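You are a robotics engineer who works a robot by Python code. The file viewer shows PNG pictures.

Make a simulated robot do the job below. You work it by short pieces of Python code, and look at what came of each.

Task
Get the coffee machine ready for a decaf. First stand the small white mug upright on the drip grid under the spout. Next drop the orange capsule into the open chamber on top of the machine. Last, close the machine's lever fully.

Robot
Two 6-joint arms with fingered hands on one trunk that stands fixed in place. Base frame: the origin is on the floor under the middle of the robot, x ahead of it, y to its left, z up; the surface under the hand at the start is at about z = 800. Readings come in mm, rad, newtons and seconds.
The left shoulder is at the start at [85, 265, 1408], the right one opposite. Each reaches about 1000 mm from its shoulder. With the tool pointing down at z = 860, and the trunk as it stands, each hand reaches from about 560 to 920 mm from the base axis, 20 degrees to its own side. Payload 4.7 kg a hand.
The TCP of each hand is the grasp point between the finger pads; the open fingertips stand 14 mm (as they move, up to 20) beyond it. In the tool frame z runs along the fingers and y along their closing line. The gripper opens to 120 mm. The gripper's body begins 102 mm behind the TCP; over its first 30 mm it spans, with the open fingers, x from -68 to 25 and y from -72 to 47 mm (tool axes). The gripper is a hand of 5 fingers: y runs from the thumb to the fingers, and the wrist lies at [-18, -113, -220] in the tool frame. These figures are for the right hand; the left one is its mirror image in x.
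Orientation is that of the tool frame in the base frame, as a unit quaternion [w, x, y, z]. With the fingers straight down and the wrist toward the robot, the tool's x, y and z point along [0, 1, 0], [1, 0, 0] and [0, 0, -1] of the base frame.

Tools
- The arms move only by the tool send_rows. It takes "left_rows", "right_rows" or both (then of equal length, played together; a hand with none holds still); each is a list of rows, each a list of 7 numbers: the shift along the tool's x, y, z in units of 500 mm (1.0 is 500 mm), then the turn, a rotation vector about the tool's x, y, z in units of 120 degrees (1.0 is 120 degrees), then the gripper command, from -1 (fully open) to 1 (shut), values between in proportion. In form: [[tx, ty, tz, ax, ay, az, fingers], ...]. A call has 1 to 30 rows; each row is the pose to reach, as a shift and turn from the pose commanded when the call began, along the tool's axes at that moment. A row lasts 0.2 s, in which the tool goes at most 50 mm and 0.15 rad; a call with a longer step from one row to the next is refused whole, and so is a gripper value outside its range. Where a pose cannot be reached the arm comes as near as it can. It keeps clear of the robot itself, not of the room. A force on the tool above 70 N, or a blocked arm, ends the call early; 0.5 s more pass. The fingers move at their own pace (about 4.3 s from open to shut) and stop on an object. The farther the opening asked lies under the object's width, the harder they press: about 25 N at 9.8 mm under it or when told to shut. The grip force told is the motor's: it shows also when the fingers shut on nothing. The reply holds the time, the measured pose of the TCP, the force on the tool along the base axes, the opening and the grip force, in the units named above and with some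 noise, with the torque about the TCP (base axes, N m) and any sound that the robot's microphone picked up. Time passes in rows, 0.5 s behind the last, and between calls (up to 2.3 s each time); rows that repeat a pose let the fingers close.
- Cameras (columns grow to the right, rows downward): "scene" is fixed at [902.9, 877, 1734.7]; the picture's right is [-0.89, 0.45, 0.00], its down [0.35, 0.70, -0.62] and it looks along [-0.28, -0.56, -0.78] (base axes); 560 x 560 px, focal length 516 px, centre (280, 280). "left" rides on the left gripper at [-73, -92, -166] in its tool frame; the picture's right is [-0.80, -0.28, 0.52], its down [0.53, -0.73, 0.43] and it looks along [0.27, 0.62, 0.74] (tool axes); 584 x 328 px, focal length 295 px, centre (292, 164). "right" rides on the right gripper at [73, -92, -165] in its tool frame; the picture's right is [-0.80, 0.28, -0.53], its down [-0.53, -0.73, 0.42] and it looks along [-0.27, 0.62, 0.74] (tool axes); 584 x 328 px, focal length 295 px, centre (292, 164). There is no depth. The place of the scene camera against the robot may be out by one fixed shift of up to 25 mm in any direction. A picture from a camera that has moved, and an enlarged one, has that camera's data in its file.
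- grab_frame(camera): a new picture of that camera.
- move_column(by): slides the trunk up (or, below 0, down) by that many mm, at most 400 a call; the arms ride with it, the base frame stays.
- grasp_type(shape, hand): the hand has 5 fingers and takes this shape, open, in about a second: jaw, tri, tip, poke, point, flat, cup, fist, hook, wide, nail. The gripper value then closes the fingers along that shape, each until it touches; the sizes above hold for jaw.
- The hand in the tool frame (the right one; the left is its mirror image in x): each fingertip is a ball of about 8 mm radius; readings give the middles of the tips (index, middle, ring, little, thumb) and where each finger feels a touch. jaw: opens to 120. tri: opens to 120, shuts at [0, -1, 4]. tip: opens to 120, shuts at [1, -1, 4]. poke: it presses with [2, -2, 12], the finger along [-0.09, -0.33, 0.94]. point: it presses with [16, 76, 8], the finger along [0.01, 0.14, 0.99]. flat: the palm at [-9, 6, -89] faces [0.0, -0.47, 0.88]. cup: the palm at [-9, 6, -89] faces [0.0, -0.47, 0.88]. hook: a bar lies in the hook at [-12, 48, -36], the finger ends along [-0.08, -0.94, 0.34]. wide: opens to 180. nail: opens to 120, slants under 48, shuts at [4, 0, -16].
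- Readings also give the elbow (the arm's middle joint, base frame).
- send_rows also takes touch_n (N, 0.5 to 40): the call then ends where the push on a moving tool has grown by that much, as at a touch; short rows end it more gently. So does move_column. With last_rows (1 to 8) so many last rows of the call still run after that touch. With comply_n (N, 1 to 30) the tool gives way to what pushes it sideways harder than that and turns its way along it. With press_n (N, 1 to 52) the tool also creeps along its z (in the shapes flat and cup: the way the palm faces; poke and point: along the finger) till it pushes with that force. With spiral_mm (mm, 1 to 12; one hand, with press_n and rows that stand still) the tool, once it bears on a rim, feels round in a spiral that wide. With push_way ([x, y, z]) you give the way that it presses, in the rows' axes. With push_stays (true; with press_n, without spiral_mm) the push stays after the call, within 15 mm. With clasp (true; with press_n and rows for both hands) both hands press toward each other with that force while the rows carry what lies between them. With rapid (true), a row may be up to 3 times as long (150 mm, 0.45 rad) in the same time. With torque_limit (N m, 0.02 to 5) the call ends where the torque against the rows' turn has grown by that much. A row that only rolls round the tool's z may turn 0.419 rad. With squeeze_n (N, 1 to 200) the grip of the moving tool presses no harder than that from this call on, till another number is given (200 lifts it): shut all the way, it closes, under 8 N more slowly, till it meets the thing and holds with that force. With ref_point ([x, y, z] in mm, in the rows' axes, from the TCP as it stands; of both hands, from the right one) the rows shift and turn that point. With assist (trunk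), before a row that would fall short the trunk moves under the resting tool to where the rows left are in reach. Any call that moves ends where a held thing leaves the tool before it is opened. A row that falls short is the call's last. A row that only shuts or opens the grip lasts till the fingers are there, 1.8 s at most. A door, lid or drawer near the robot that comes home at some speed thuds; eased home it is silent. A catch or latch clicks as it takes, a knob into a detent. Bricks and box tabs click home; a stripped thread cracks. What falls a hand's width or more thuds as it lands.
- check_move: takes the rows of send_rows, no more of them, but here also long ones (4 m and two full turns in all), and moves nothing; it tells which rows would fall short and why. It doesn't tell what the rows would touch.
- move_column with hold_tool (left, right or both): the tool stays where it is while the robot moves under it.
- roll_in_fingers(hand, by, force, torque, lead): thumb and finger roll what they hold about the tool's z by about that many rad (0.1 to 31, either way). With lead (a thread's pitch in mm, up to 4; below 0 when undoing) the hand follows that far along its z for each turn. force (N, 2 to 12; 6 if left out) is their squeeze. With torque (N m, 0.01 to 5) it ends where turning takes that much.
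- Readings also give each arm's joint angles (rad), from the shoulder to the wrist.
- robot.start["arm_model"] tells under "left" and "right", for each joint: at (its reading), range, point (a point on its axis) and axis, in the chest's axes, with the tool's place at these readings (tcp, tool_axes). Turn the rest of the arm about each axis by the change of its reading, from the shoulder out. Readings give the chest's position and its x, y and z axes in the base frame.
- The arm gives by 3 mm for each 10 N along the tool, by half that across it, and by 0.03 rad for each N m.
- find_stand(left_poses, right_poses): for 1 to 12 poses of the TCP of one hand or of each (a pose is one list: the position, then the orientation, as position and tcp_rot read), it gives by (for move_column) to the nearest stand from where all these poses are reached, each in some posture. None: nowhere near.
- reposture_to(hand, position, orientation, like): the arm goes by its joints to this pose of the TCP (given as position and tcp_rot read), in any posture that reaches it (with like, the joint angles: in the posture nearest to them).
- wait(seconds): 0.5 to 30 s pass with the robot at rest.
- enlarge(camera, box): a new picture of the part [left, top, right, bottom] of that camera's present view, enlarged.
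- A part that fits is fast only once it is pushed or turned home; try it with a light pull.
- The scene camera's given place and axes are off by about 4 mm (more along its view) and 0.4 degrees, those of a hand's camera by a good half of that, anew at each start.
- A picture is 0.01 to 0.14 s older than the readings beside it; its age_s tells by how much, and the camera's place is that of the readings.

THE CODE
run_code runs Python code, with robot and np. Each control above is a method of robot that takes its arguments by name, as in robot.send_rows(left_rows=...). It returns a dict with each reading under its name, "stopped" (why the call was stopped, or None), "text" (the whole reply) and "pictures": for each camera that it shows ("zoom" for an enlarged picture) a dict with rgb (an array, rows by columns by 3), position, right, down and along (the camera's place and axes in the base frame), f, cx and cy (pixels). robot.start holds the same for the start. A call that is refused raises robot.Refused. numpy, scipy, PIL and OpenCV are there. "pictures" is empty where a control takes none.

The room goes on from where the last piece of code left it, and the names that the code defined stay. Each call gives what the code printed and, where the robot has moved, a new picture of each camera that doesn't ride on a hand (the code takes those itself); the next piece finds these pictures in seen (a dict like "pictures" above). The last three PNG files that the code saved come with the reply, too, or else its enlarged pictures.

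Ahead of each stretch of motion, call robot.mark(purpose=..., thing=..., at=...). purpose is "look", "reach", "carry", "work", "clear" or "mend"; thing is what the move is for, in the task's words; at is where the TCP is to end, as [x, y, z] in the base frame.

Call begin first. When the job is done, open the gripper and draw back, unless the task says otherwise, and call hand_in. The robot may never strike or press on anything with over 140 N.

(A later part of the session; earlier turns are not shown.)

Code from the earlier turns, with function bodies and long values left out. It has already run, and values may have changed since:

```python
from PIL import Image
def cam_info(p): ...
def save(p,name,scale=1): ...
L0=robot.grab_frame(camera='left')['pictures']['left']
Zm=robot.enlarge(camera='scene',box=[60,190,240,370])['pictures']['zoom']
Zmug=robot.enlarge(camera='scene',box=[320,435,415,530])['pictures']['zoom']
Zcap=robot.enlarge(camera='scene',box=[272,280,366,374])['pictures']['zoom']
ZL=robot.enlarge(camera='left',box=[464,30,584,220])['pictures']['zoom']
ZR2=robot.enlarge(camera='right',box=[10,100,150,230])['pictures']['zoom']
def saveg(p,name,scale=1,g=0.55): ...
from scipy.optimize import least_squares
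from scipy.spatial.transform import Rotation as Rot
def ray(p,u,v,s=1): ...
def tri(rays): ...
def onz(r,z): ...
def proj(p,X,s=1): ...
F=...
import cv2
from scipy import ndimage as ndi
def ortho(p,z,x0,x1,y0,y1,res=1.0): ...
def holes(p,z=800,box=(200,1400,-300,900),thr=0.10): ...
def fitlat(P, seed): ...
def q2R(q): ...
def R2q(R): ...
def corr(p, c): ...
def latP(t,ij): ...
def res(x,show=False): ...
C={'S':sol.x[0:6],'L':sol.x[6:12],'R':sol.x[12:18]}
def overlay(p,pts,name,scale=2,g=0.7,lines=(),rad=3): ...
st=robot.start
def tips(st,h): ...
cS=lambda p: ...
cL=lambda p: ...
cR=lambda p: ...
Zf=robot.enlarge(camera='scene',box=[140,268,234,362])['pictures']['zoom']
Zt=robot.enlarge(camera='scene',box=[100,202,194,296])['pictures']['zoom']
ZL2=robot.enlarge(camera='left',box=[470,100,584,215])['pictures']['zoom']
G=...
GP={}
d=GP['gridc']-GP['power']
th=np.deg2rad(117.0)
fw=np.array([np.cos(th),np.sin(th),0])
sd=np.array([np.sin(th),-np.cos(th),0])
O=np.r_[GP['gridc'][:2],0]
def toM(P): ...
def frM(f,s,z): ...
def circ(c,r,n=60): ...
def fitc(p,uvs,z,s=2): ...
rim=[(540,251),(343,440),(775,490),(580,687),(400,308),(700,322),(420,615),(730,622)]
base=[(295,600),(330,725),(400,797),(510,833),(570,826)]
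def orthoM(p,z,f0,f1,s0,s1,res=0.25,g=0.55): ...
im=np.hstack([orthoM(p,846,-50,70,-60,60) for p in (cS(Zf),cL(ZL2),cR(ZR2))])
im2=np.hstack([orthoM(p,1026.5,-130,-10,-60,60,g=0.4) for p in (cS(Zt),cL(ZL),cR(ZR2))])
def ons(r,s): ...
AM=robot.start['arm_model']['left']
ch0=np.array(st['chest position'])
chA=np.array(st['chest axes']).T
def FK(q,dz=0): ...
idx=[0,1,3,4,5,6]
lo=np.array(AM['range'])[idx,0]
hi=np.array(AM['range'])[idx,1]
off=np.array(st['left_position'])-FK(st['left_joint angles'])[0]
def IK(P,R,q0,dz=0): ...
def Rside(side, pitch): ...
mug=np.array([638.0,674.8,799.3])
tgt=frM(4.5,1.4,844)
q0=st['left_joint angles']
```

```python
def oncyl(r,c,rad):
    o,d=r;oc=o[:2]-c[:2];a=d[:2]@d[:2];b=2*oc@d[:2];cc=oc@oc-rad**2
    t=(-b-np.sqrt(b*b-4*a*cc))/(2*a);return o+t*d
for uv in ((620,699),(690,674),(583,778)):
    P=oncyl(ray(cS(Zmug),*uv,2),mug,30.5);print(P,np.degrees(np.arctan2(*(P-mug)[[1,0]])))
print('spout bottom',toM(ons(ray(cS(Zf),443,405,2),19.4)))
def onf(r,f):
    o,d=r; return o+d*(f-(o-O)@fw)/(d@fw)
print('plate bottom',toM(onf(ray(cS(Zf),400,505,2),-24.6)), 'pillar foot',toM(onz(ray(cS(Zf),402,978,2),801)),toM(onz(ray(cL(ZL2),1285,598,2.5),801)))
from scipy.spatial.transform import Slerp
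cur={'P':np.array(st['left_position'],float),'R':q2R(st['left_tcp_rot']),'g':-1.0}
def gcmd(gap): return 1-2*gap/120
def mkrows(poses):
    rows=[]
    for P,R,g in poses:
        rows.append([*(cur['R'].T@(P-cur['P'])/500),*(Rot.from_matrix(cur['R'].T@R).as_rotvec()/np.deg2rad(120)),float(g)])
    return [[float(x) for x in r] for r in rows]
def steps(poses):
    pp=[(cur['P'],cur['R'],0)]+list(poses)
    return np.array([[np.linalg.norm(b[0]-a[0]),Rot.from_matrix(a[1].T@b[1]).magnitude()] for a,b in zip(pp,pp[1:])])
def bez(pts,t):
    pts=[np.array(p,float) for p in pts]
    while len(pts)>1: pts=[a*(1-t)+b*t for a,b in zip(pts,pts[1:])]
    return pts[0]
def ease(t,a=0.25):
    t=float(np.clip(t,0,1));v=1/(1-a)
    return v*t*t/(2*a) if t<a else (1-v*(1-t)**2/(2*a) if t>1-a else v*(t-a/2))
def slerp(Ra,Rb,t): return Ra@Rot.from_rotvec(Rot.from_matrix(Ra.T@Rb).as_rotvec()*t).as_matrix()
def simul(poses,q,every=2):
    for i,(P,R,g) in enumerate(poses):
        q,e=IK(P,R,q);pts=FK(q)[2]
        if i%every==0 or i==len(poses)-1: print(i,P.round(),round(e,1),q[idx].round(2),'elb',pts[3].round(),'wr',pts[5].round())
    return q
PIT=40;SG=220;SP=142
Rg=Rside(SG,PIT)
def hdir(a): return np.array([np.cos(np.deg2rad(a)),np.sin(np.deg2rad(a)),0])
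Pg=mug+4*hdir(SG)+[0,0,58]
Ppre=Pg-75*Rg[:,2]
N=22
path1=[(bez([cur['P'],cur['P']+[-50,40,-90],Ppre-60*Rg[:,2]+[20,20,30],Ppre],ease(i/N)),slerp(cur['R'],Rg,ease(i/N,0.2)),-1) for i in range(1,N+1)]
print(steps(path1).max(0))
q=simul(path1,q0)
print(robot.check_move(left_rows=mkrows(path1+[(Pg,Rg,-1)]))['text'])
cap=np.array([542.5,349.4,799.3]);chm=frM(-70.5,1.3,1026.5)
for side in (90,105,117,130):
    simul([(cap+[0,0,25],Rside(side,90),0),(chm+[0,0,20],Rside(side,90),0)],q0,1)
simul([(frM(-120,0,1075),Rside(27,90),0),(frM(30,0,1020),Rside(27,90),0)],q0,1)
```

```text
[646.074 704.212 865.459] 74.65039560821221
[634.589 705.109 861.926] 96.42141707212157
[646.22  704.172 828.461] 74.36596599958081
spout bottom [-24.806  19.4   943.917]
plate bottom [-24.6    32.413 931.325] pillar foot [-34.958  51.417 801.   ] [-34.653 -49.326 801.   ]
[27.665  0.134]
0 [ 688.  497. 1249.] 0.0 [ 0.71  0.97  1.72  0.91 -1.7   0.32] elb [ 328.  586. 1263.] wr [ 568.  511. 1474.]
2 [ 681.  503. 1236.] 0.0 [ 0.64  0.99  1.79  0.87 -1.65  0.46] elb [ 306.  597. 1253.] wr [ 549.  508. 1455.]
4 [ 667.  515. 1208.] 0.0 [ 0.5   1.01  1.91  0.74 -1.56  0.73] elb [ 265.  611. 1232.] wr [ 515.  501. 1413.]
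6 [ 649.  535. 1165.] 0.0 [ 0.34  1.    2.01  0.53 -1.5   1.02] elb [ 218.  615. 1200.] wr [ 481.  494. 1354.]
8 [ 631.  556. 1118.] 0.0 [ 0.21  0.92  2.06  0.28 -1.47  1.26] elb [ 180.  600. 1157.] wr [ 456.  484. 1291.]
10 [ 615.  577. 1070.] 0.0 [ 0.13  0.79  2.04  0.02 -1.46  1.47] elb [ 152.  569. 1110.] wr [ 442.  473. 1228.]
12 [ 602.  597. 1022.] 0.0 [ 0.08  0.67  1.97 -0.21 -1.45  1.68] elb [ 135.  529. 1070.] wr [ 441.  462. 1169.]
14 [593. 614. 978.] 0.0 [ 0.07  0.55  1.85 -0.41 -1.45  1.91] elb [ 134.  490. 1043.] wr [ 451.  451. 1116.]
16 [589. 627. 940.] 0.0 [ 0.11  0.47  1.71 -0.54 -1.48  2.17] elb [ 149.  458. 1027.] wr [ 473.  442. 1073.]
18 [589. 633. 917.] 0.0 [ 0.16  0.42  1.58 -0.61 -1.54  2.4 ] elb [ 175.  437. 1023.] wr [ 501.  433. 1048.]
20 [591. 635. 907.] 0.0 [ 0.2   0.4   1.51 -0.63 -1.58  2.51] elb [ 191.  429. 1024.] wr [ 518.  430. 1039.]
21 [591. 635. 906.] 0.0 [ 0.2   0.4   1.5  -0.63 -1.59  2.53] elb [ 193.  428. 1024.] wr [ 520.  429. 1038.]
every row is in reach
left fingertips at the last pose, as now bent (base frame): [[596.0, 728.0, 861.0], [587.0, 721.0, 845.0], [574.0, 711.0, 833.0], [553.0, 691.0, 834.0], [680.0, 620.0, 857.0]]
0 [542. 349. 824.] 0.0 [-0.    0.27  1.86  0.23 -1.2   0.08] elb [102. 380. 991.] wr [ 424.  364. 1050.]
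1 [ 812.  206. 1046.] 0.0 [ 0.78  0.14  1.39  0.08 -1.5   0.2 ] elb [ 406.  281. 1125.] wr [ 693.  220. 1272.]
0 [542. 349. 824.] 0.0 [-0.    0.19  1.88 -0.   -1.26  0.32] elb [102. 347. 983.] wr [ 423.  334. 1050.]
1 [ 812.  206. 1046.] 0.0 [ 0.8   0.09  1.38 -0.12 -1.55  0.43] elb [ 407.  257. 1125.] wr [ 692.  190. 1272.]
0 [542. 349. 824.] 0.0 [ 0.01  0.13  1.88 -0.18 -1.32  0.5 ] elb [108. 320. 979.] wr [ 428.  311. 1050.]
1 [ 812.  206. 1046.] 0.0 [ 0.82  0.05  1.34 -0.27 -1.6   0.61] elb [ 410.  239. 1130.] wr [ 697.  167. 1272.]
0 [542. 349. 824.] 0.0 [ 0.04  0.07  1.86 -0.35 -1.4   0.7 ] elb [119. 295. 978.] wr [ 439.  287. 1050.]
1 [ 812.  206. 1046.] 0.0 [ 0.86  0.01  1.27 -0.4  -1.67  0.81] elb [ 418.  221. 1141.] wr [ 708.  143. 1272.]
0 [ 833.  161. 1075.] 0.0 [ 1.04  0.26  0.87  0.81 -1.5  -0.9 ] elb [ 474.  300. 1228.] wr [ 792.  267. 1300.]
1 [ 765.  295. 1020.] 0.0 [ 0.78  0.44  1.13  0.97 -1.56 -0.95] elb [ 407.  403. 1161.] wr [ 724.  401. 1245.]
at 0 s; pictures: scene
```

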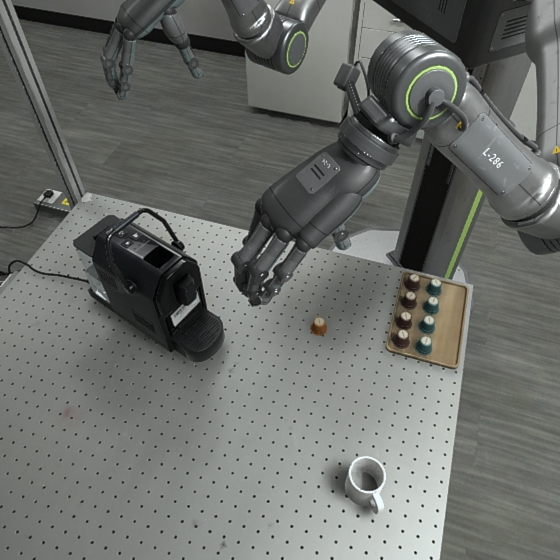

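```python
last=None
def show(r):
    for k in r:
        if k.startswith('left') or k in('stopped','time_s','chest position') or 'sound' in k or 'touch' in k: print(k,r[k])
def go(poses,**kw):
    global last
    r=robot.send_rows(left_rows=mkrows(poses),**kw);last=r
    if r['stopped'] or any(k in kw for k in ('press_n','comply_n')):
        cur.update(P=np.array(r['left_position'],float),R=q2R(r['left_tcp_rot']),g=poses[-1][2])
    else: cur.update(P=np.array(poses[-1][0],float),R=poses[-1][1],g=poses[-1][2])
    print('\n'.join(l for l in r['text'].split('\n') if not l.startswith(('right_','chest axes'))))
    print('err',np.array(r['left_position'])-poses[-1][0],Rot.from_matrix(q2R(r['left_tcp_rot'])@poses[-1][1].T).as_rotvec())
    return r
robot.mark(purpose='reach',thing='small white mug',at=Pg.tolist())
path1=[(P,R,gcmd(120-25*min(1,(i+1)/12))) for i,(P,R,g) in enumerate(path1)]
r=go(path1)
L1=robot.grab_frame(camera='left')['pictures']['left']
overlay(cL(L1),np.c_[tips(r,'left'),[8]*5],'L1.png',lines=[circ(mug,30),circ(mug+[0,0,72],30)])
Z=robot.enlarge(camera='scene',box=[290,360,470,540])['pictures']['zoom']
overlay(cS(Z),np.c_[tips(r,'left'),[8]*5],'Z.png',lines=[circ(mug,30),circ(mug+[0,0,72],30)])
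```

```text
time_s: 5.5
left_position: [590.8, 635.7, 906.3]
left_tcp_rot: [0.398, -0.308, 0.852, 0.143]
left_force: [0.0, 1.9, 0.2]
left_moment: [0.01, 0.01, -0.01]
left_finger_gap: 97.1
left_grip_force: 0.0
left_shape: jaw
left_fingertips: [[-7.1, 56.1, 5.0], [13.0, 56.1, 4.5], [32.5, 56.1, 0.0], [50.7, 57.4, -18.3], [-0.4, -57.3, 4.3]]
left_joint angles: [0.204, 0.4, 0.0, 1.503, -0.628, -1.58, 2.532]
left_elbow: [195.4, 428.8, 1024.5]
left joints allow a turn about the tool's z of: [2.269, -0.524]
trunk travel left (down, up): [-879.0, 61.0]
chest position: [6.1, 2.3, 1402.6]
err [-0.124  0.401  0.791] [-0.001 -0.002 -0.005]
at 5 s; pictures: scene, L1.png, Z.png
```

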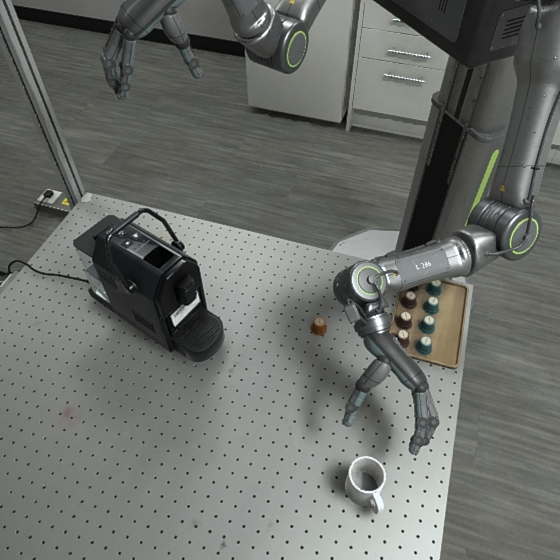

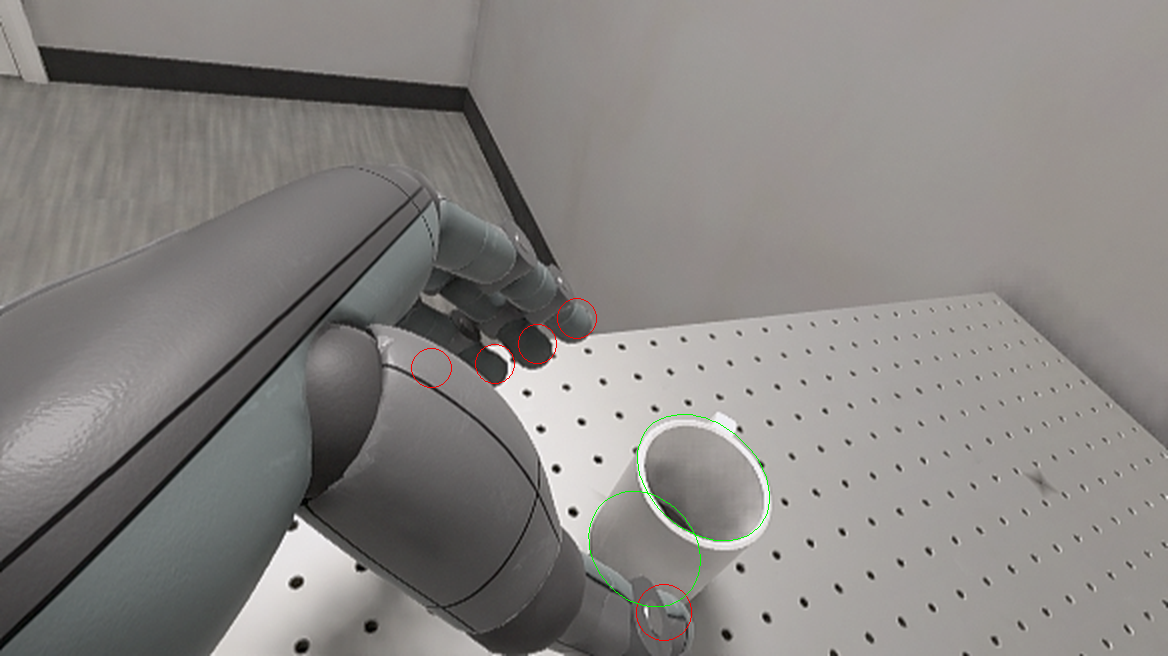

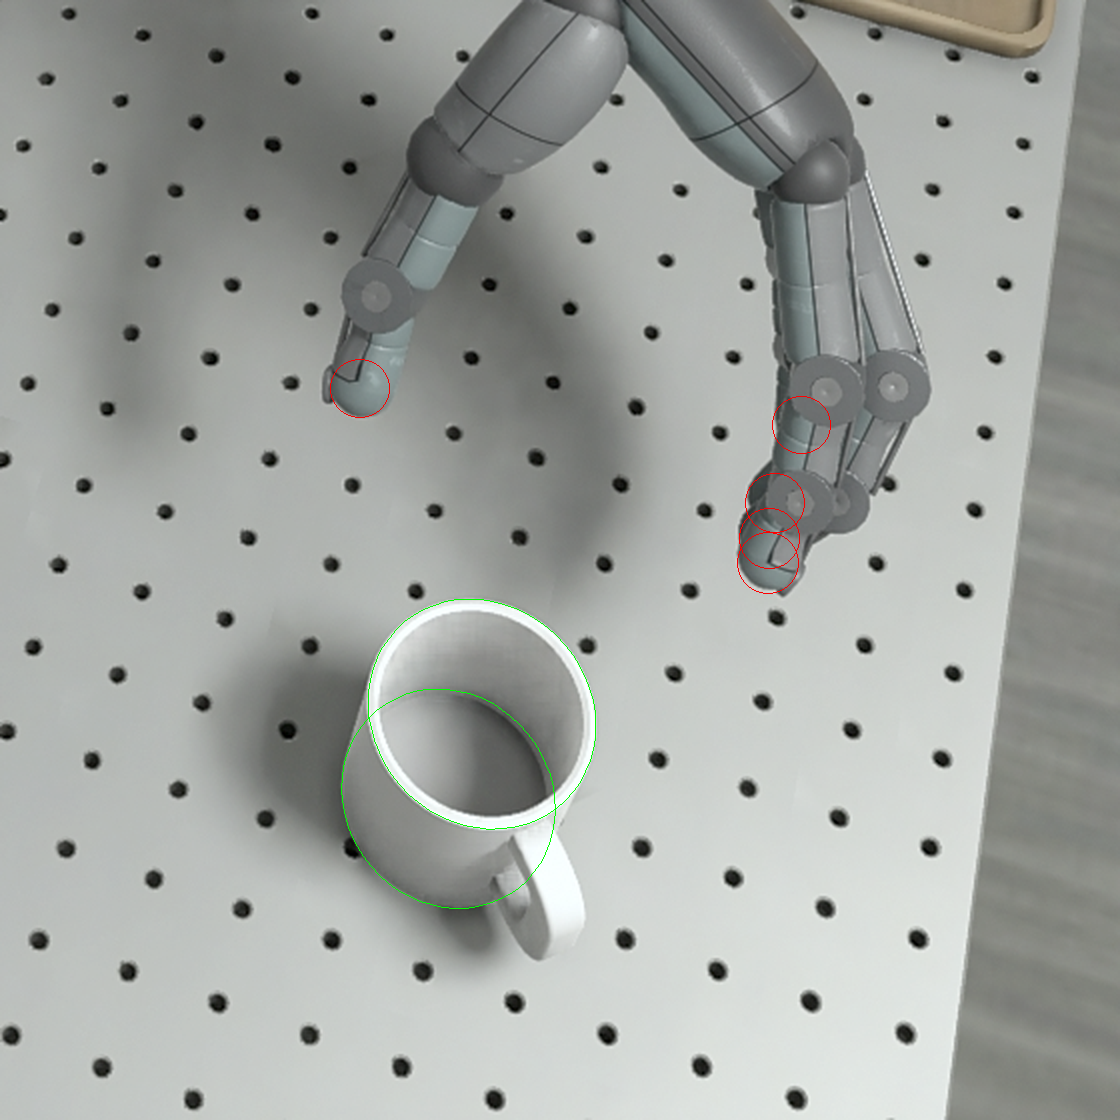

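```python
mug2=mug+[-0.3,-1.2,0]
Pg=mug2+1.5*hdir(SG)+[0,0,56]
P0=cur['P'].copy()
path=[(P0+(Pg-P0)*ease(i/7),Rg,gcmd(95-2*i)) for i in range(1,8)]+[(Pg,Rg,gcmd(50))]
r=go(path,squeeze_n=16)
def views(r,box,lines=(),g=0.7):
    global Lc,Zc
    Lc=robot.grab_frame(camera='left')['pictures']['left']
    overlay(cL(Lc),np.c_[tips(r,'left'),[8]*5],'L1.png',lines=lines,g=g)
    Zc=robot.enlarge(camera='scene',box=box)['pictures']['zoom']
    overlay(cS(Zc),np.c_[tips(r,'left'),[8]*5],'Z.png',lines=lines,g=g)
views(r,[310,410,430,530],[circ(mug,30),circ(mug+[0,0,72],30)])
```

```text
time_s: 8.7
left_position: [636.9, 671.0, 855.8]
left_tcp_rot: [0.397, -0.308, 0.852, 0.143]
left_force: [-0.3, 1.1, 0.4]
left_moment: [0.03, 0.01, 0.0]
left_finger_gap: 53.1
left_grip_force: 9.7
left_shape: jaw
left_fingertips: [[-7.1, 36.8, 5.4], [12.9, 36.9, 5.1], [33.3, 31.0, 0.5], [51.0, 34.4, -15.0], [-0.5, -34.4, 3.6]]
left_touch: [[-6.7, 31.0, 4.0], [12.9, 31.1, 5.5], -, -, [-0.3, -28.6, 3.0]]
left_joint angles: [0.33, 0.417, 0.0, 1.136, -0.628, -1.374, 2.66]
left_elbow: [244.2, 428.4, 1046.1]
left joints allow a turn about the tool's z of: [2.269, -0.524]
trunk travel left (down, up): [-879.0, 61.0]
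chest position: [6.3, 2.5, 1402.6]
err [ 0.349 -1.636  0.5  ] [-0.001  0.    -0.005]
at 9 s; pictures: scene, L1.png, Z.png
```

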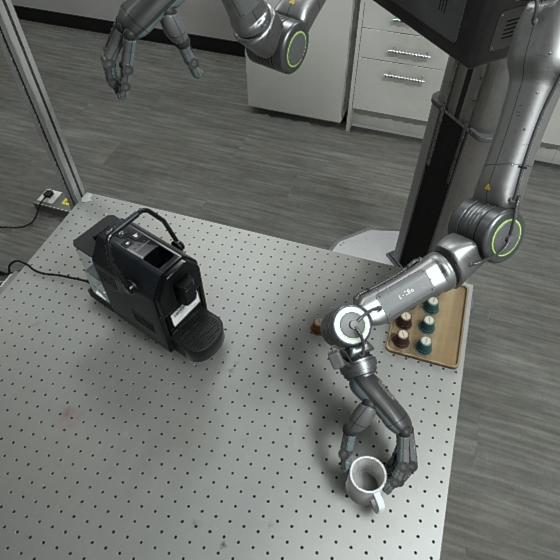

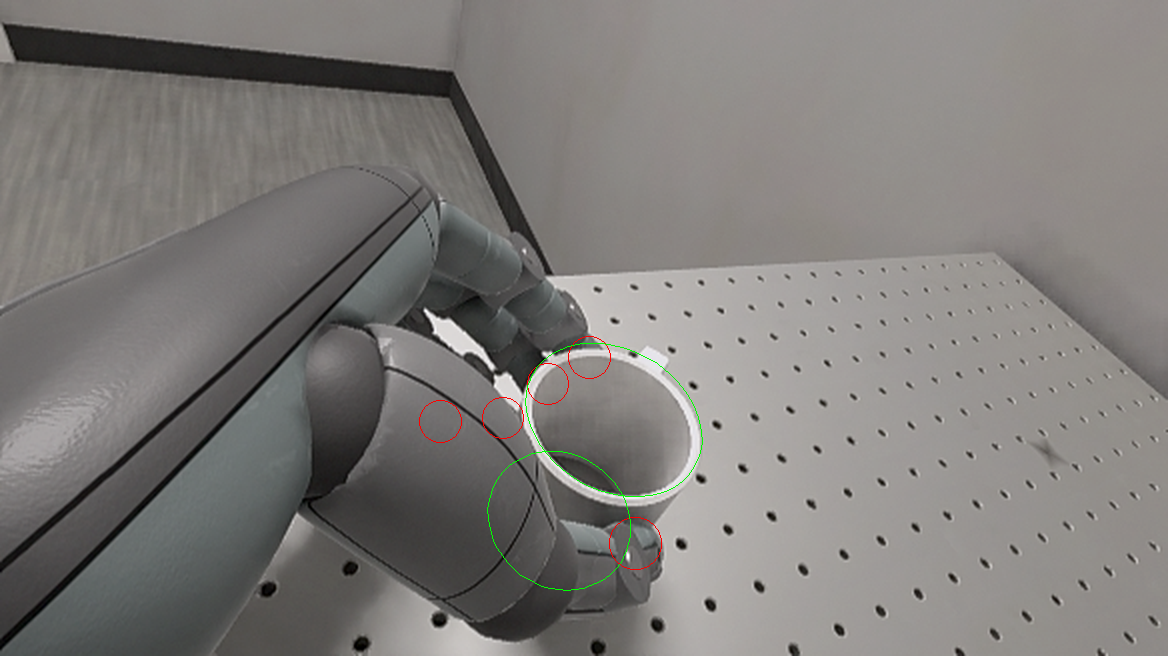

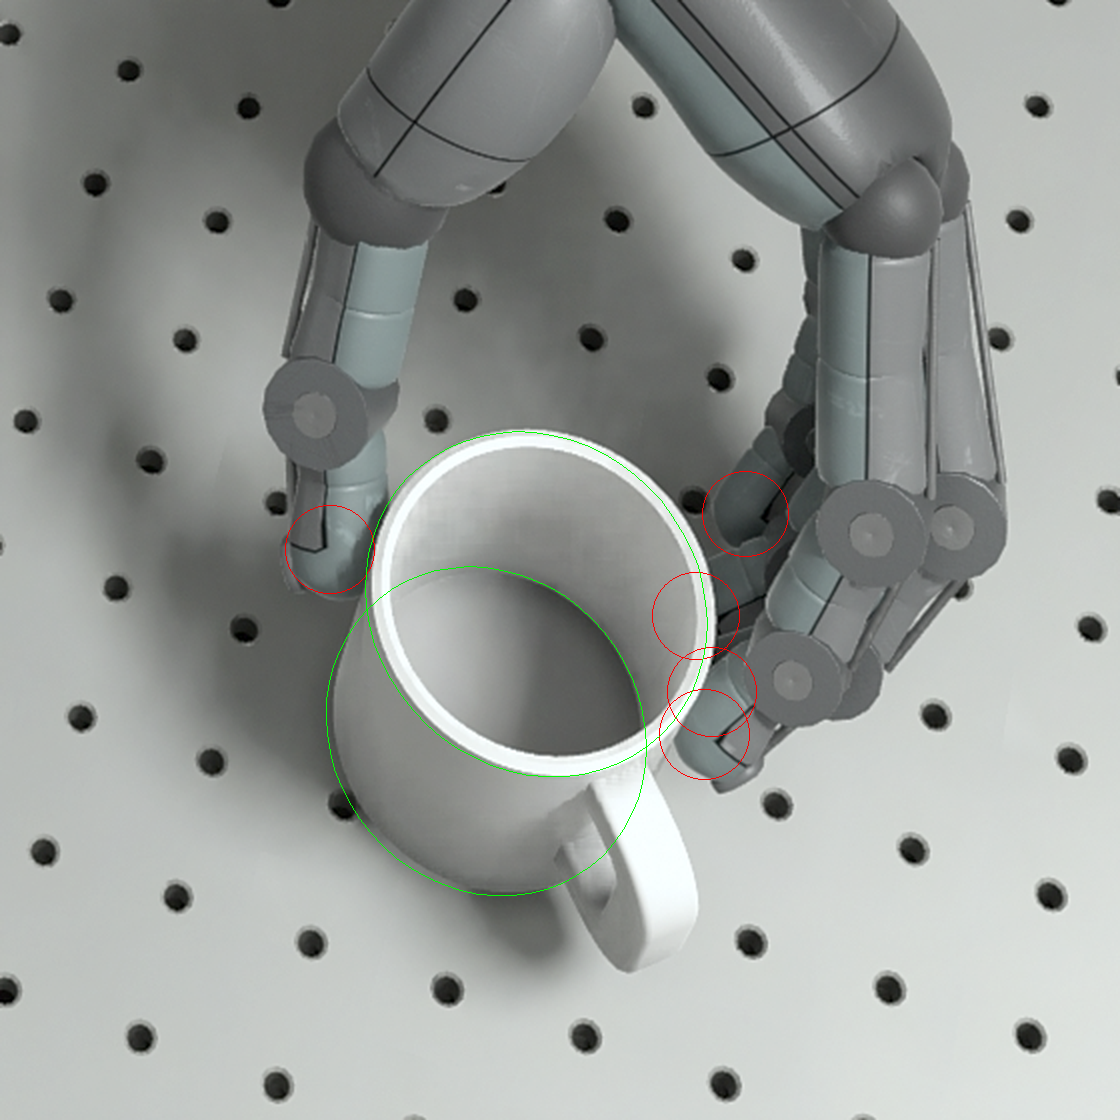

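```python
Lg=Lc
mugT=q2R(r['left_tcp_rot']).T@(np.array([637.1,674.1,799.3])-r['left_position']);print(mugT)
Rp=Rside(SP,PIT)
Pplace=frM(6,1.4,844)-Rp@mugT
Ppp=frM(80,1.4,858)-Rp@mugT
P0=cur['P'].copy();N=20
path=[(bez([P0,P0+[0,0,60],P0+[0,-10,100],Ppp+130*fw+[0,0,10],Ppp],ease(i/N,0.3)),Rside(SG+(SP-SG)*ease((i-3)/(N-3),0.25),PIT),gcmd(40)) for i in range(1,N+1)]
print(steps(path).max(0));simul(path,r['left_joint angles'],4)
ck=robot.check_move(left_rows=mkrows(path+[(Pplace,Rp,0)]))['text'];print(ck)
if ck.startswith('every'):
    robot.mark(purpose='carry',thing='small white mug',at=Pplace.tolist())
    r=go(path)
    mb=np.array(r['left_position'])+q2R(r['left_tcp_rot'])@mugT
    views(r,[150,260,290,400],[circ(mb,30),circ(mb+[0,0,72],30),circ(frM(6,1.4,844),30)])
    Zs=robot.enlarge(camera='left',box=[260,80,460,260])['pictures']['zoom'];saveg(Zs,'Zs.png',2.5)
```

```text
[41.874  2.306 37.989]
[41.351  0.107]
0 [637. 673. 857.] 0.0 [ 0.33  0.42  1.14 -0.62 -1.38  2.65] elb [ 245.  429. 1045.] wr [566. 467. 990.]
4 [637. 669. 888.] 0.0 [ 0.29  0.44  1.28 -0.58 -1.42  2.56] elb [ 230.  441. 1044.] wr [ 556.  467. 1021.]
8 [648. 619. 925.] 0.0 [ 0.16  0.48  1.58 -0.46 -1.28  2.28] elb [ 175.  458. 1033.] wr [ 501.  456. 1058.]
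12 [682. 493. 929.] 0.0 [ 0.13  0.37  1.7  -0.33 -1.05  1.94] elb [ 159.  419. 1012.] wr [ 482.  403. 1061.]
16 [728. 366. 917.] 0.0 [ 0.19  0.27  1.63 -0.08 -0.83  1.5 ] elb [ 185.  375. 1004.] wr [ 509.  360. 1050.]
19 [740. 339. 914.] 0.0 [ 0.22  0.26  1.59  0.05 -0.78  1.36] elb [ 198.  372. 1006.] wr [ 523.  358. 1047.]
every row is in reach
left fingertips at the last pose, as now bent (base frame): [[802.0, 297.0, 904.0], [792.0, 304.0, 889.0], [776.0, 310.0, 877.0], [759.0, 327.0, 873.0], [753.0, 244.0, 900.0]]
time_s: 13.2
left_position: [740.4, 338.0, 916.4]
left_tcp_rot: [0.399, 0.296, 0.857, -0.136]
left_force: [-0.1, 0.7, -1.3]
left_moment: [0.02, 0.02, 0.0]
left_finger_gap: 51.9
left_grip_force: 16.4
left_shape: jaw
left_fingertips: [[-6.6, 35.5, 4.6], [12.9, 36.0, 5.5], [33.2, 30.3, -0.6], [50.8, 31.3, -15.4], [-0.2, -34.2, 4.1]]
left_touch: [[-6.1, 31.1, 3.8], [13.3, 30.2, 5.2], -, -, [-0.7, -28.6, 3.3]]
left_joint angles: [0.216, 0.26, 0.0, 1.583, 0.04, -0.775, 1.358]
left_elbow: [200.7, 368.9, 1007.9]
left joints allow a turn about the tool's z of: [0.524, -2.269]
trunk travel left (down, up): [-879.0, 61.0]
chest position: [6.4, 1.8, 1402.6]
err [ 0.04  -1.43   1.904] [ 0.004 -0.    -0.   ]
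at 13 s; pictures: scene, L1.png, Z.png, Zs.png
```

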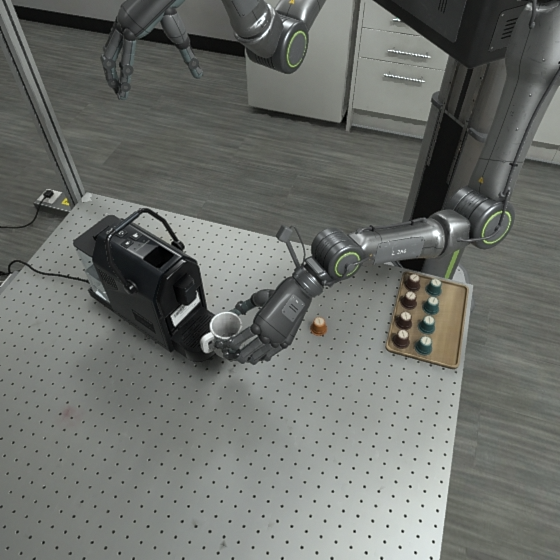

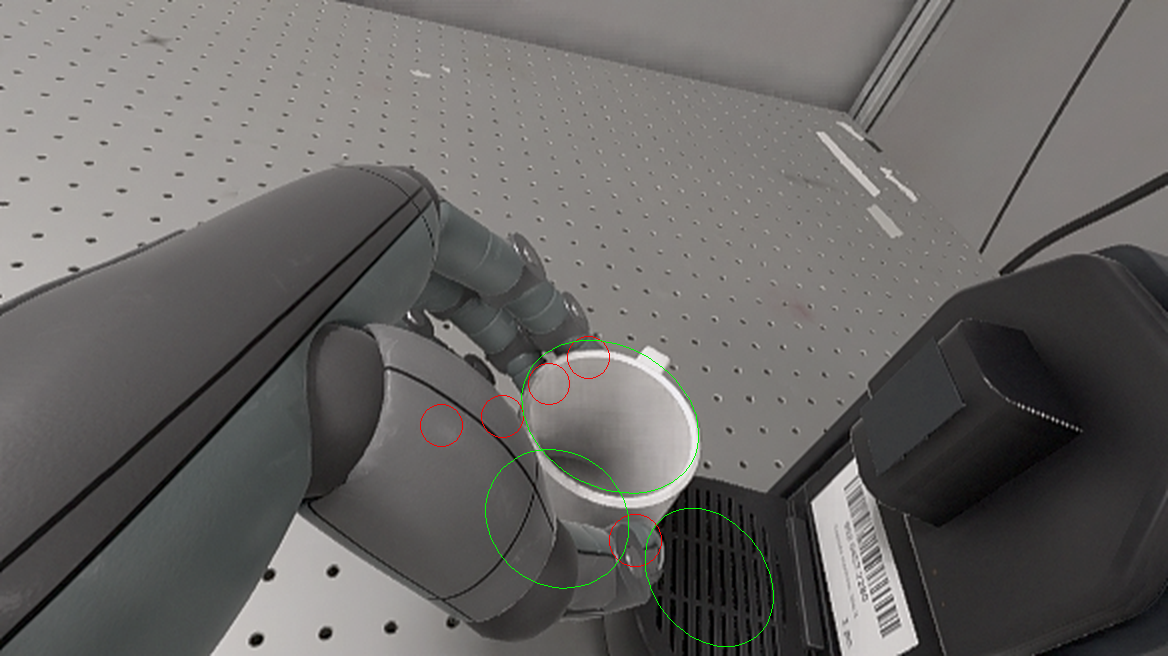

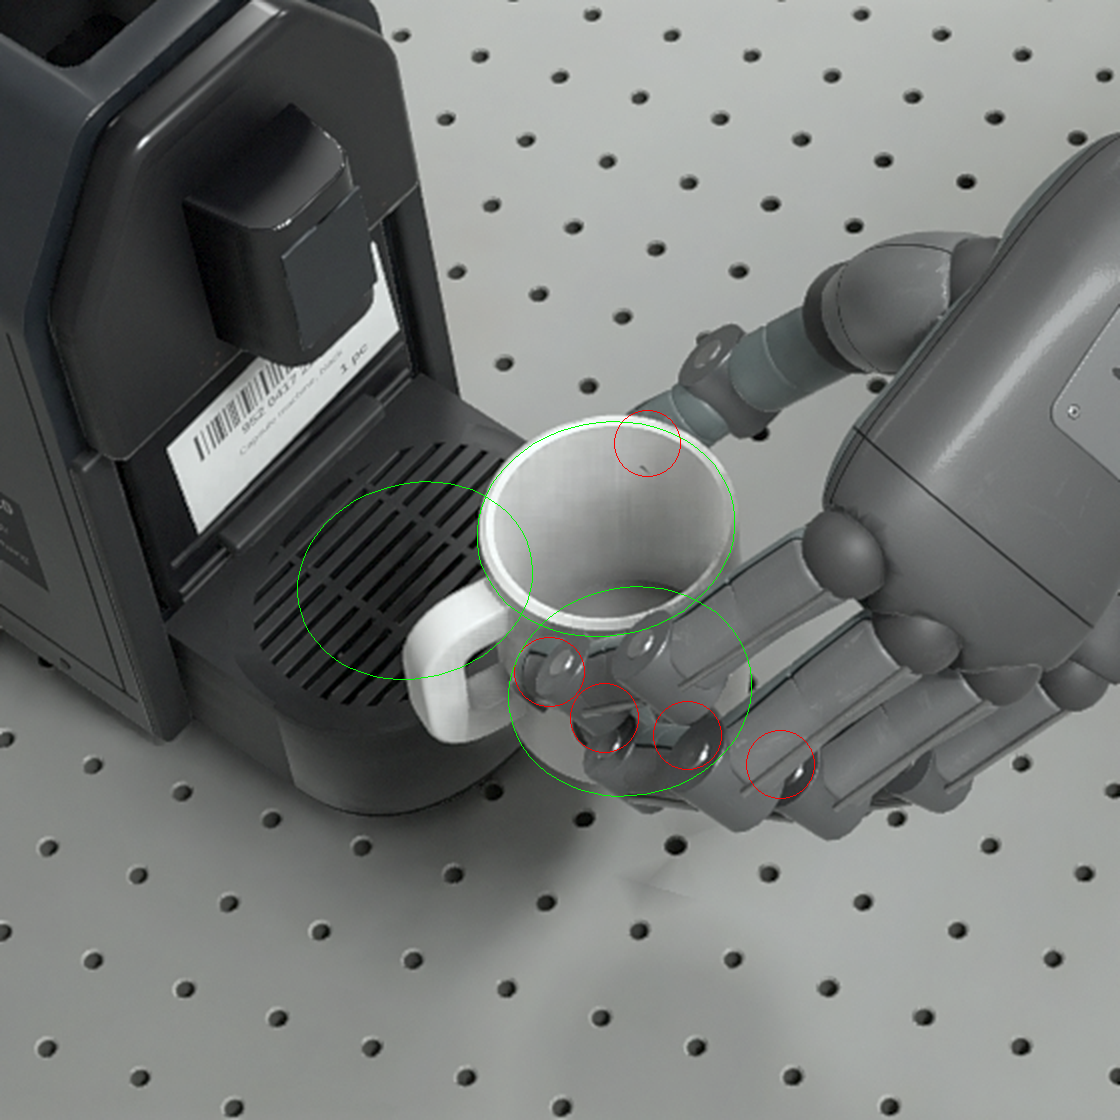

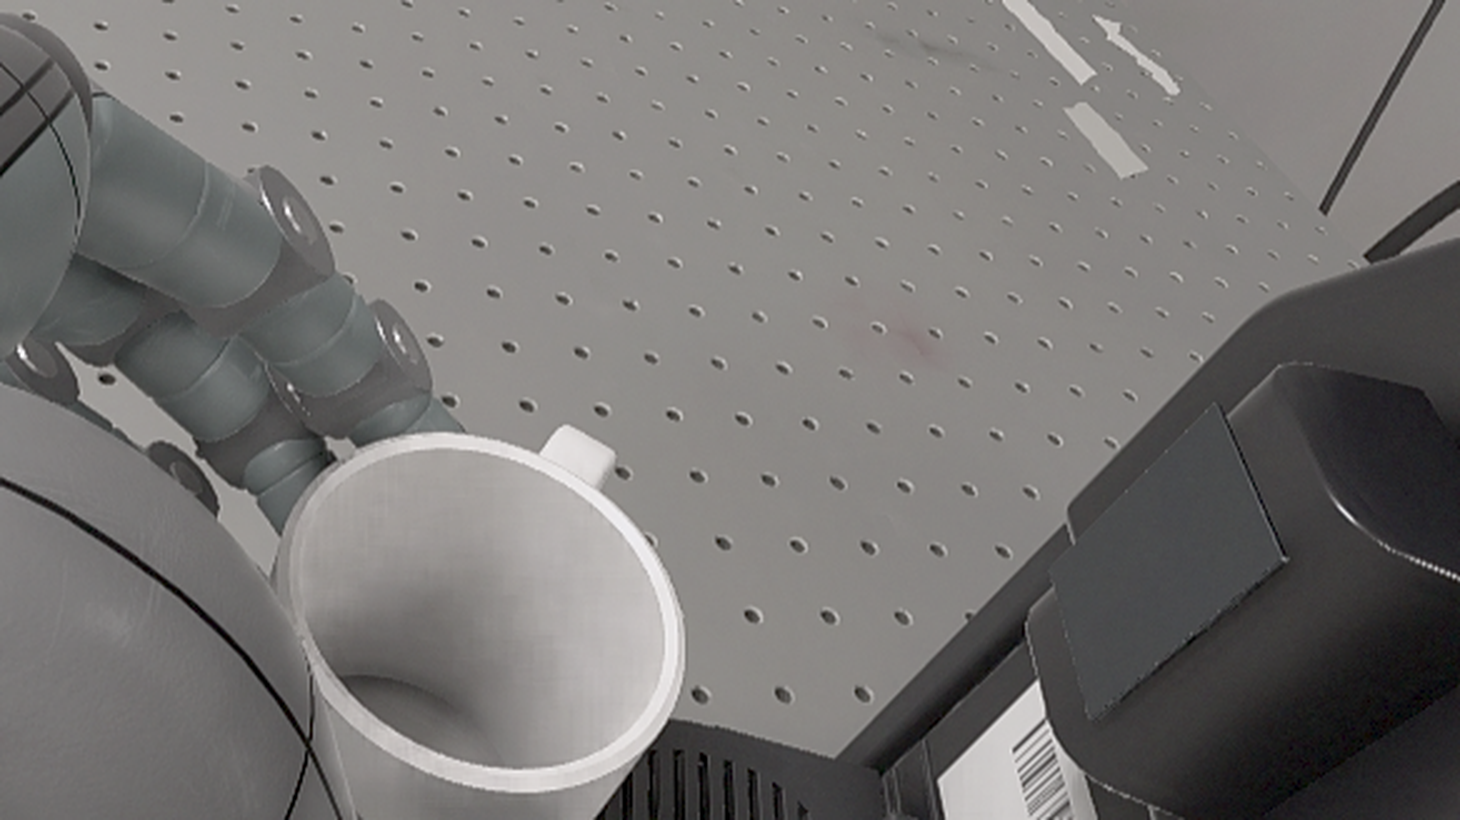

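```python
L2=Lc;Z2=Zc;Zs2=Zs;r2=r
for k,uv in (('plate_tf',(1217,404)),('plate_tn',(1287,560)),('plate_bn',(1094,720)),('plate_bf',(1049,575))):
    print(k,proj(cL(Zs),GP[k],2.5),proj(Zs,GP[k],2.5),uv, tri([ray(cS(Zf),*G[k][0],2),ray(cL(Zs),*uv,2.5)])[0]-GP[k])
rimL=[(440,433),(278,575),(684,640),(520,791),(320,475),(615,503),(640,742),(370,732)]
rimS=[(612,415),(479,528),(735,516),(600,629),(520,450),(700,447),(515,600),(700,592)]
def rres(x):
    out=[]
    for p,uvs,s in ((cL(Zs),rimL,2.5),(cS(Zc),rimS,2)):
        P=np.array([onz(ray(p,u,v,s),x[2]) for u,v in uvs]);out+=list(np.linalg.norm(P[:,:2]-x[:2],axis=1)-x[3])
    return out
s_=least_squares(rres,[*mb[:2],930,30]);print(s_.x,toM(s_.x[:3]),np.round(s_.fun,1),toM(mb))
print(fitc(cS(Zc),[(516,742),(545,771),(580,784)],860),mb)
```

```text
plate_tf [[1216.837  395.287]] [[1225.362  405.745]] (1217, 404) [-0.103 -0.756 -0.937]
plate_tn [[1285.712  554.72 ]] [[1296.44   569.579]] (1287, 560) [-0.157 -0.368 -0.484]
plate_bn [[1094.827  718.995]] [[1099.697  734.365]] (1094, 720) [ 0.102 -0.205 -0.158]
plate_bf [[1053.469  565.909]] [[1057.383  577.455]] (1049, 575) [-0.137 -0.74  -1.37 ]
[741.957 336.254 930.055  29.98 ] [ 77.451  -1.632 930.055] [-0.   0.7 -0.3  0.7  0.2  0.3 -0.8  0.4  0.4  0.3 -0.5 -0.3  0.2 -0.8 -0.2 -0.2] [ 78.897   0.891 859.907]
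(array([749.676, 338.295,  24.77 ]), np.float64(4.749825421868081e-09)) [743.549 338.688 859.907]
at 13 s; pictures: none, as the robot has not moved
```

```python
P0=cur['P'].copy();P1=P0-72*fw+2.6*sd+[0,0,-9]
r=go([(P0+(P1-P0)*ease(i/7,0.3),Rp,gcmd(40)) for i in range(1,8)])
if not r['stopped'] and np.linalg.norm(r['left_force'])<4:
    r=go([(P1+[0,0,-2*i],Rp,gcmd(40)) for i in range(1,7)],touch_n=2.5)
views(r,[150,260,290,400],[circ(frM(5.5,1.4,844),30),circ(frM(5.5,1.4,915),30)])
```

```text
time_s: 15.0
left_position: [774.5, 275.5, 907.7]
left_tcp_rot: [0.399, 0.296, 0.857, -0.136]
left_force: [0.8, -0.3, 0.3]
left_moment: [0.02, -0.02, 0.03]
left_finger_gap: 52.1
left_grip_force: 16.0
left_shape: jaw
left_fingertips: [[-6.4, 36.6, 4.5], [12.9, 36.0, 5.5], [33.2, 30.3, -0.6], [50.8, 31.3, -15.4], [-0.2, -34.2, 4.1]]
left_touch: [[-5.5, 30.8, 3.4], [13.7, 30.2, 5.5], -, -, [0.4, -28.5, 3.2]]
left_joint angles: [0.302, 0.136, 0.0, 1.475, -0.098, -0.752, 1.377]
left_elbow: [231.8, 314.9, 1006.7]
left joints allow a turn about the tool's z of: [0.524, -2.269]
trunk travel left (down, up): [-879.0, 61.0]
chest position: [7.8, 1.5, 1401.4]
err [-0.864 -0.958  2.204] [ 0.004 -0.    -0.   ]
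time_s: 16.6
left_position: [774.3, 276.9, 901.6]
left_tcp_rot: [0.399, 0.296, 0.857, -0.136]
left_force: [-0.4, -0.5, 0.0]
left_moment: [-0.01, 0.01, 0.02]
left_finger_gap: 52.4
left_grip_force: 15.6
left_shape: jaw
left_fingertips: [[-6.5, 35.9, 5.2], [12.9, 36.0, 5.5], [33.2, 30.3, -0.6], [50.8, 31.3, -15.4], [-0.9, -35.4, 3.8]]
left_touch: [[-4.8, 31.2, 4.0], [12.0, 29.9, 4.4], -, -, [-0.2, -29.2, 2.4]]
left_joint angles: [0.3, 0.134, 0.0, 1.457, -0.103, -0.733, 1.381]
left_elbow: [230.5, 315.0, 1008.6]
left joints allow a turn about the tool's z of: [0.524, -2.269]
trunk travel left (down, up): [-879.0, 61.0]
chest position: [7.8, 1.6, 1401.4]
stopped in row 5 (left hand): the force on the tool changed by as much as was asked; the commanded pose now lies on the row's line, as far along as the tool got
err [-1.064  0.442  8.104] [ 0.004 -0.    -0.   ]
at 17 s; pictures: scene, L1.png, Z.png
```

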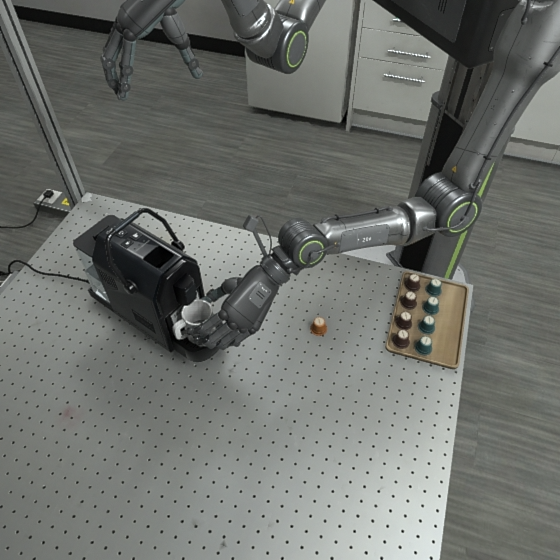

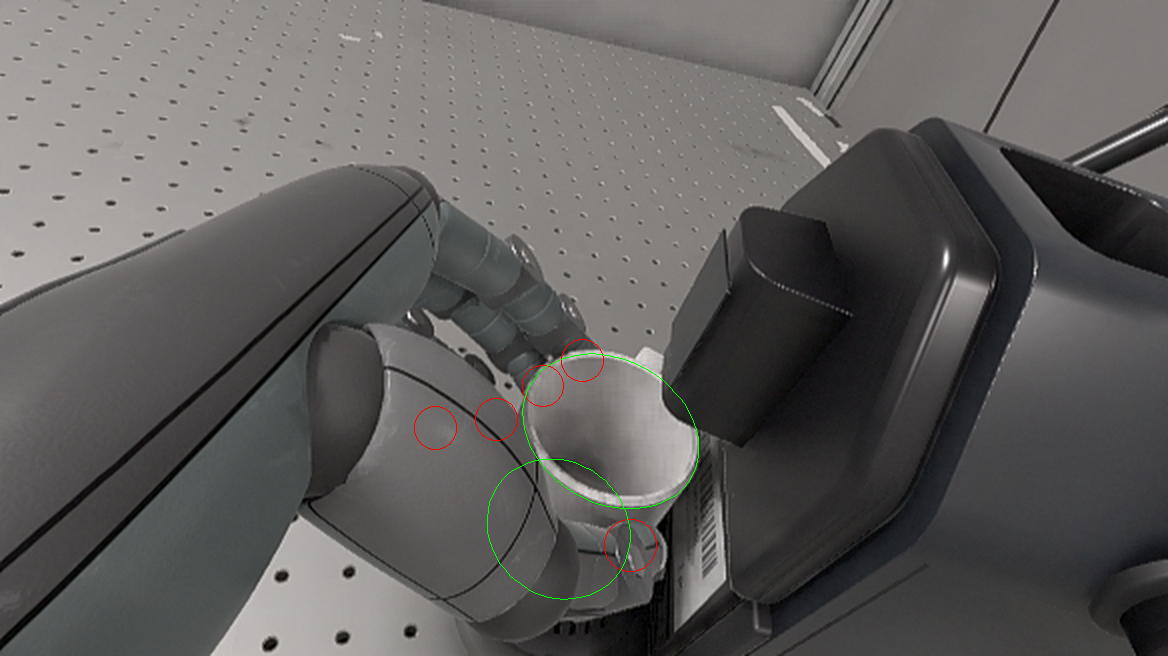

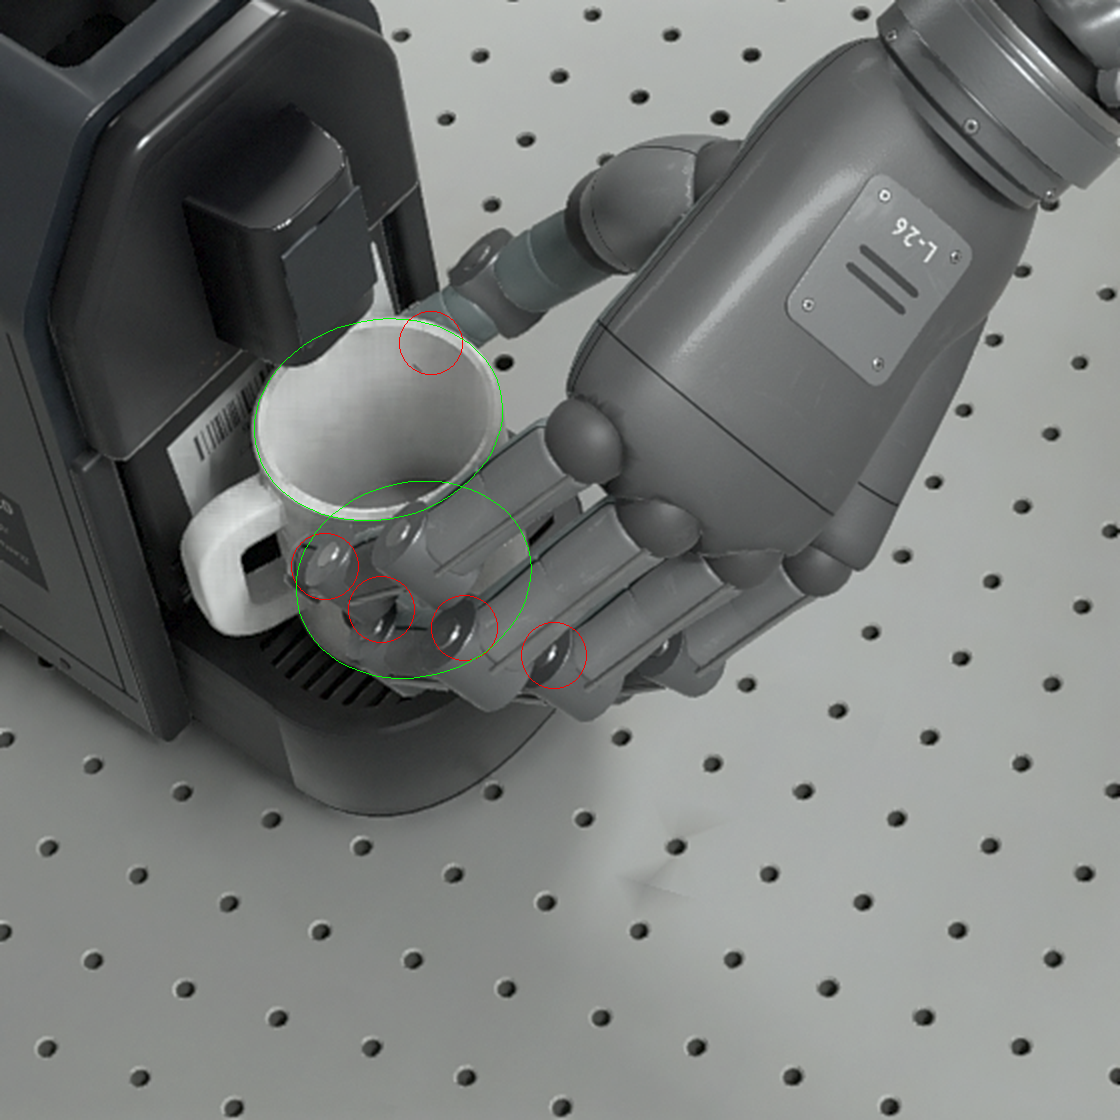

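```python
cur.update(P=np.array([P1[0],P1[1],901.0]),R=Rp)
Rc=Rside(117,90)
capT=np.array([3,0.5,24.0])   # capsule's base centre in the tool frame
Pc=cap-Rc@capT
Pcp=Pc+[0,0,45]
P0=cur['P'].copy()
Pb=P0+55*hdir(SP)+[0,0,30]
robot.mark(purpose='clear',thing='small white mug',at=P0.tolist())
r=go([(P0,Rp,gcmd(78))])
N=17
path=[(bez([P0,Pb,P0+120*hdir(SP)+[0,0,60],Pcp+[20,5,60],Pcp],ease(i/N,0.3)),slerp(Rp,Rc,ease((i-4)/(N-4),0.25)),gcmd(78-24*np.clip((i-7)/8,0,1))) for i in range(1,N+1)]
print(steps(path).max(0));simul(path,r['left_joint angles'],2)
ck=robot.check_move(left_rows=mkrows(path+[(Pc,Rc,0)]))['text'];print(ck)
if ck.startswith('every') and r['left_finger_gap']>72:
    robot.mark(purpose='reach',thing='orange capsule',at=Pc.tolist())
    r=go(path)
    views(r,[260,250,380,370],[circ(cap,18.4),circ(cap+[0,0,28.5],10.2)])
    Zs=robot.enlarge(camera='scene',box=[150,275,244,369])['pictures']['zoom'];overlay(cS(Zs),[],'Zs.png',lines=[circ(frM(5.5,1.4,844),30),circ(frM(5.5,1.4,915),30)])
```

```text
time_s: 18.1
left_position: [774.0, 276.5, 901.6]
left_tcp_rot: [0.399, 0.296, 0.857, -0.136]
left_force: [0.4, 0.5, -0.7]
left_mean force: [-0.06, 0.16, 0.25]
left_moment: [-0.01, 0.0, 0.0]
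left_finger_gap: 78.3
left_grip_force: 0.0
left_shape: jaw
left_fingertips: [[-7.1, 48.6, 5.1], [13.8, 48.0, 5.1], [33.0, 48.1, -0.5], [50.6, 45.0, -13.5], [-0.2, -49.4, 3.9]]
left_joint angles: [0.3, 0.134, 0.0, 1.457, -0.103, -0.733, 1.381]
left_elbow: [232.6, 312.5, 1009.3]
left joints allow a turn about the tool's z of: [0.524, -2.269]
trunk travel left (down, up): [-879.0, 61.0]
chest position: [7.6, 1.6, 1401.4]
err [-1.364  0.042  0.6  ] [ 0.004 -0.    -0.   ]
[25.413  0.099]
0 [774. 278. 902.] 0.0 [ 0.3   0.14  1.47 -0.09 -0.75  1.38] elb [ 231.  316. 1007.] wr [ 557.  296. 1035.]
2 [762. 287. 910.] 0.0 [ 0.27  0.15  1.53 -0.07 -0.78  1.37] elb [ 220.  324. 1004.] wr [ 545.  305. 1043.]
4 [736. 304. 924.] 0.0 [ 0.22  0.19  1.64 -0.02 -0.85  1.34] elb [ 198.  342. 1000.] wr [ 520.  323. 1059.]
6 [696. 324. 935.] 0.0 [ 0.17  0.24  1.79  0.04 -1.    1.23] elb [176. 366. 999.] wr [ 491.  342. 1086.]
8 [650. 339. 935.] 0.0 [ 0.12  0.28  1.91  0.07 -1.17  1.08] elb [157. 383. 999.] wr [ 464.  350. 1110.]
10 [601. 347. 921.] 0.0 [ 0.07  0.28  2.    0.05 -1.31  0.91] elb [135. 382. 995.] wr [ 437.  347. 1117.]
12 [563. 348. 897.] 0.0 [ 0.03  0.23  2.03 -0.03 -1.39  0.72] elb [118. 362. 987.] wr [ 421.  333. 1109.]
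14 [547. 347. 876.] 0.0 [ 0.04  0.16  2.   -0.12 -1.44  0.55] elb [119. 336. 982.] wr [ 425.  315. 1099.]
16 [543. 346. 868.] 0.0 [ 0.04  0.14  1.98 -0.16 -1.45  0.49] elb [121. 326. 981.] wr [ 429.  308. 1094.]
every row is in reach
left fingertips at the last pose, as now bent (base frame): [[589.0, 361.0, 818.0], [580.0, 379.0, 818.0], [571.0, 397.0, 823.0], [560.0, 411.0, 836.0], [499.0, 323.0, 819.0]]
time_s: 21.9
left_position: [542.0, 346.6, 868.8]
left_tcp_rot: [0.001, 0.523, 0.852, 0.002]
left_force: [0.5, 0.4, 0.2]
left_moment: [0.0, -0.01, 0.02]
left_finger_gap: 54.4
left_grip_force: 0.1
left_shape: jaw
left_fingertips: [[-6.3, 35.0, 4.7], [13.0, 35.9, 4.7], [32.9, 36.5, 0.1], [51.1, 37.8, -14.9], [0.2, -36.1, 2.1]]
left_joint angles: [0.042, 0.14, 0.0, 1.972, -0.169, -1.436, 0.494]
left_elbow: [121.1, 326.7, 979.4]
left joints allow a turn about the tool's z of: [2.443, -1.222]
trunk travel left (down, up): [-879.0, 61.0]
chest position: [5.4, 2.3, 1402.7]
err [-1.416  0.1    0.5  ] [ 0.002 -0.004 -0.002]
at 22 s; pictures: scene, L1.png, Z.png, Zs.png
```

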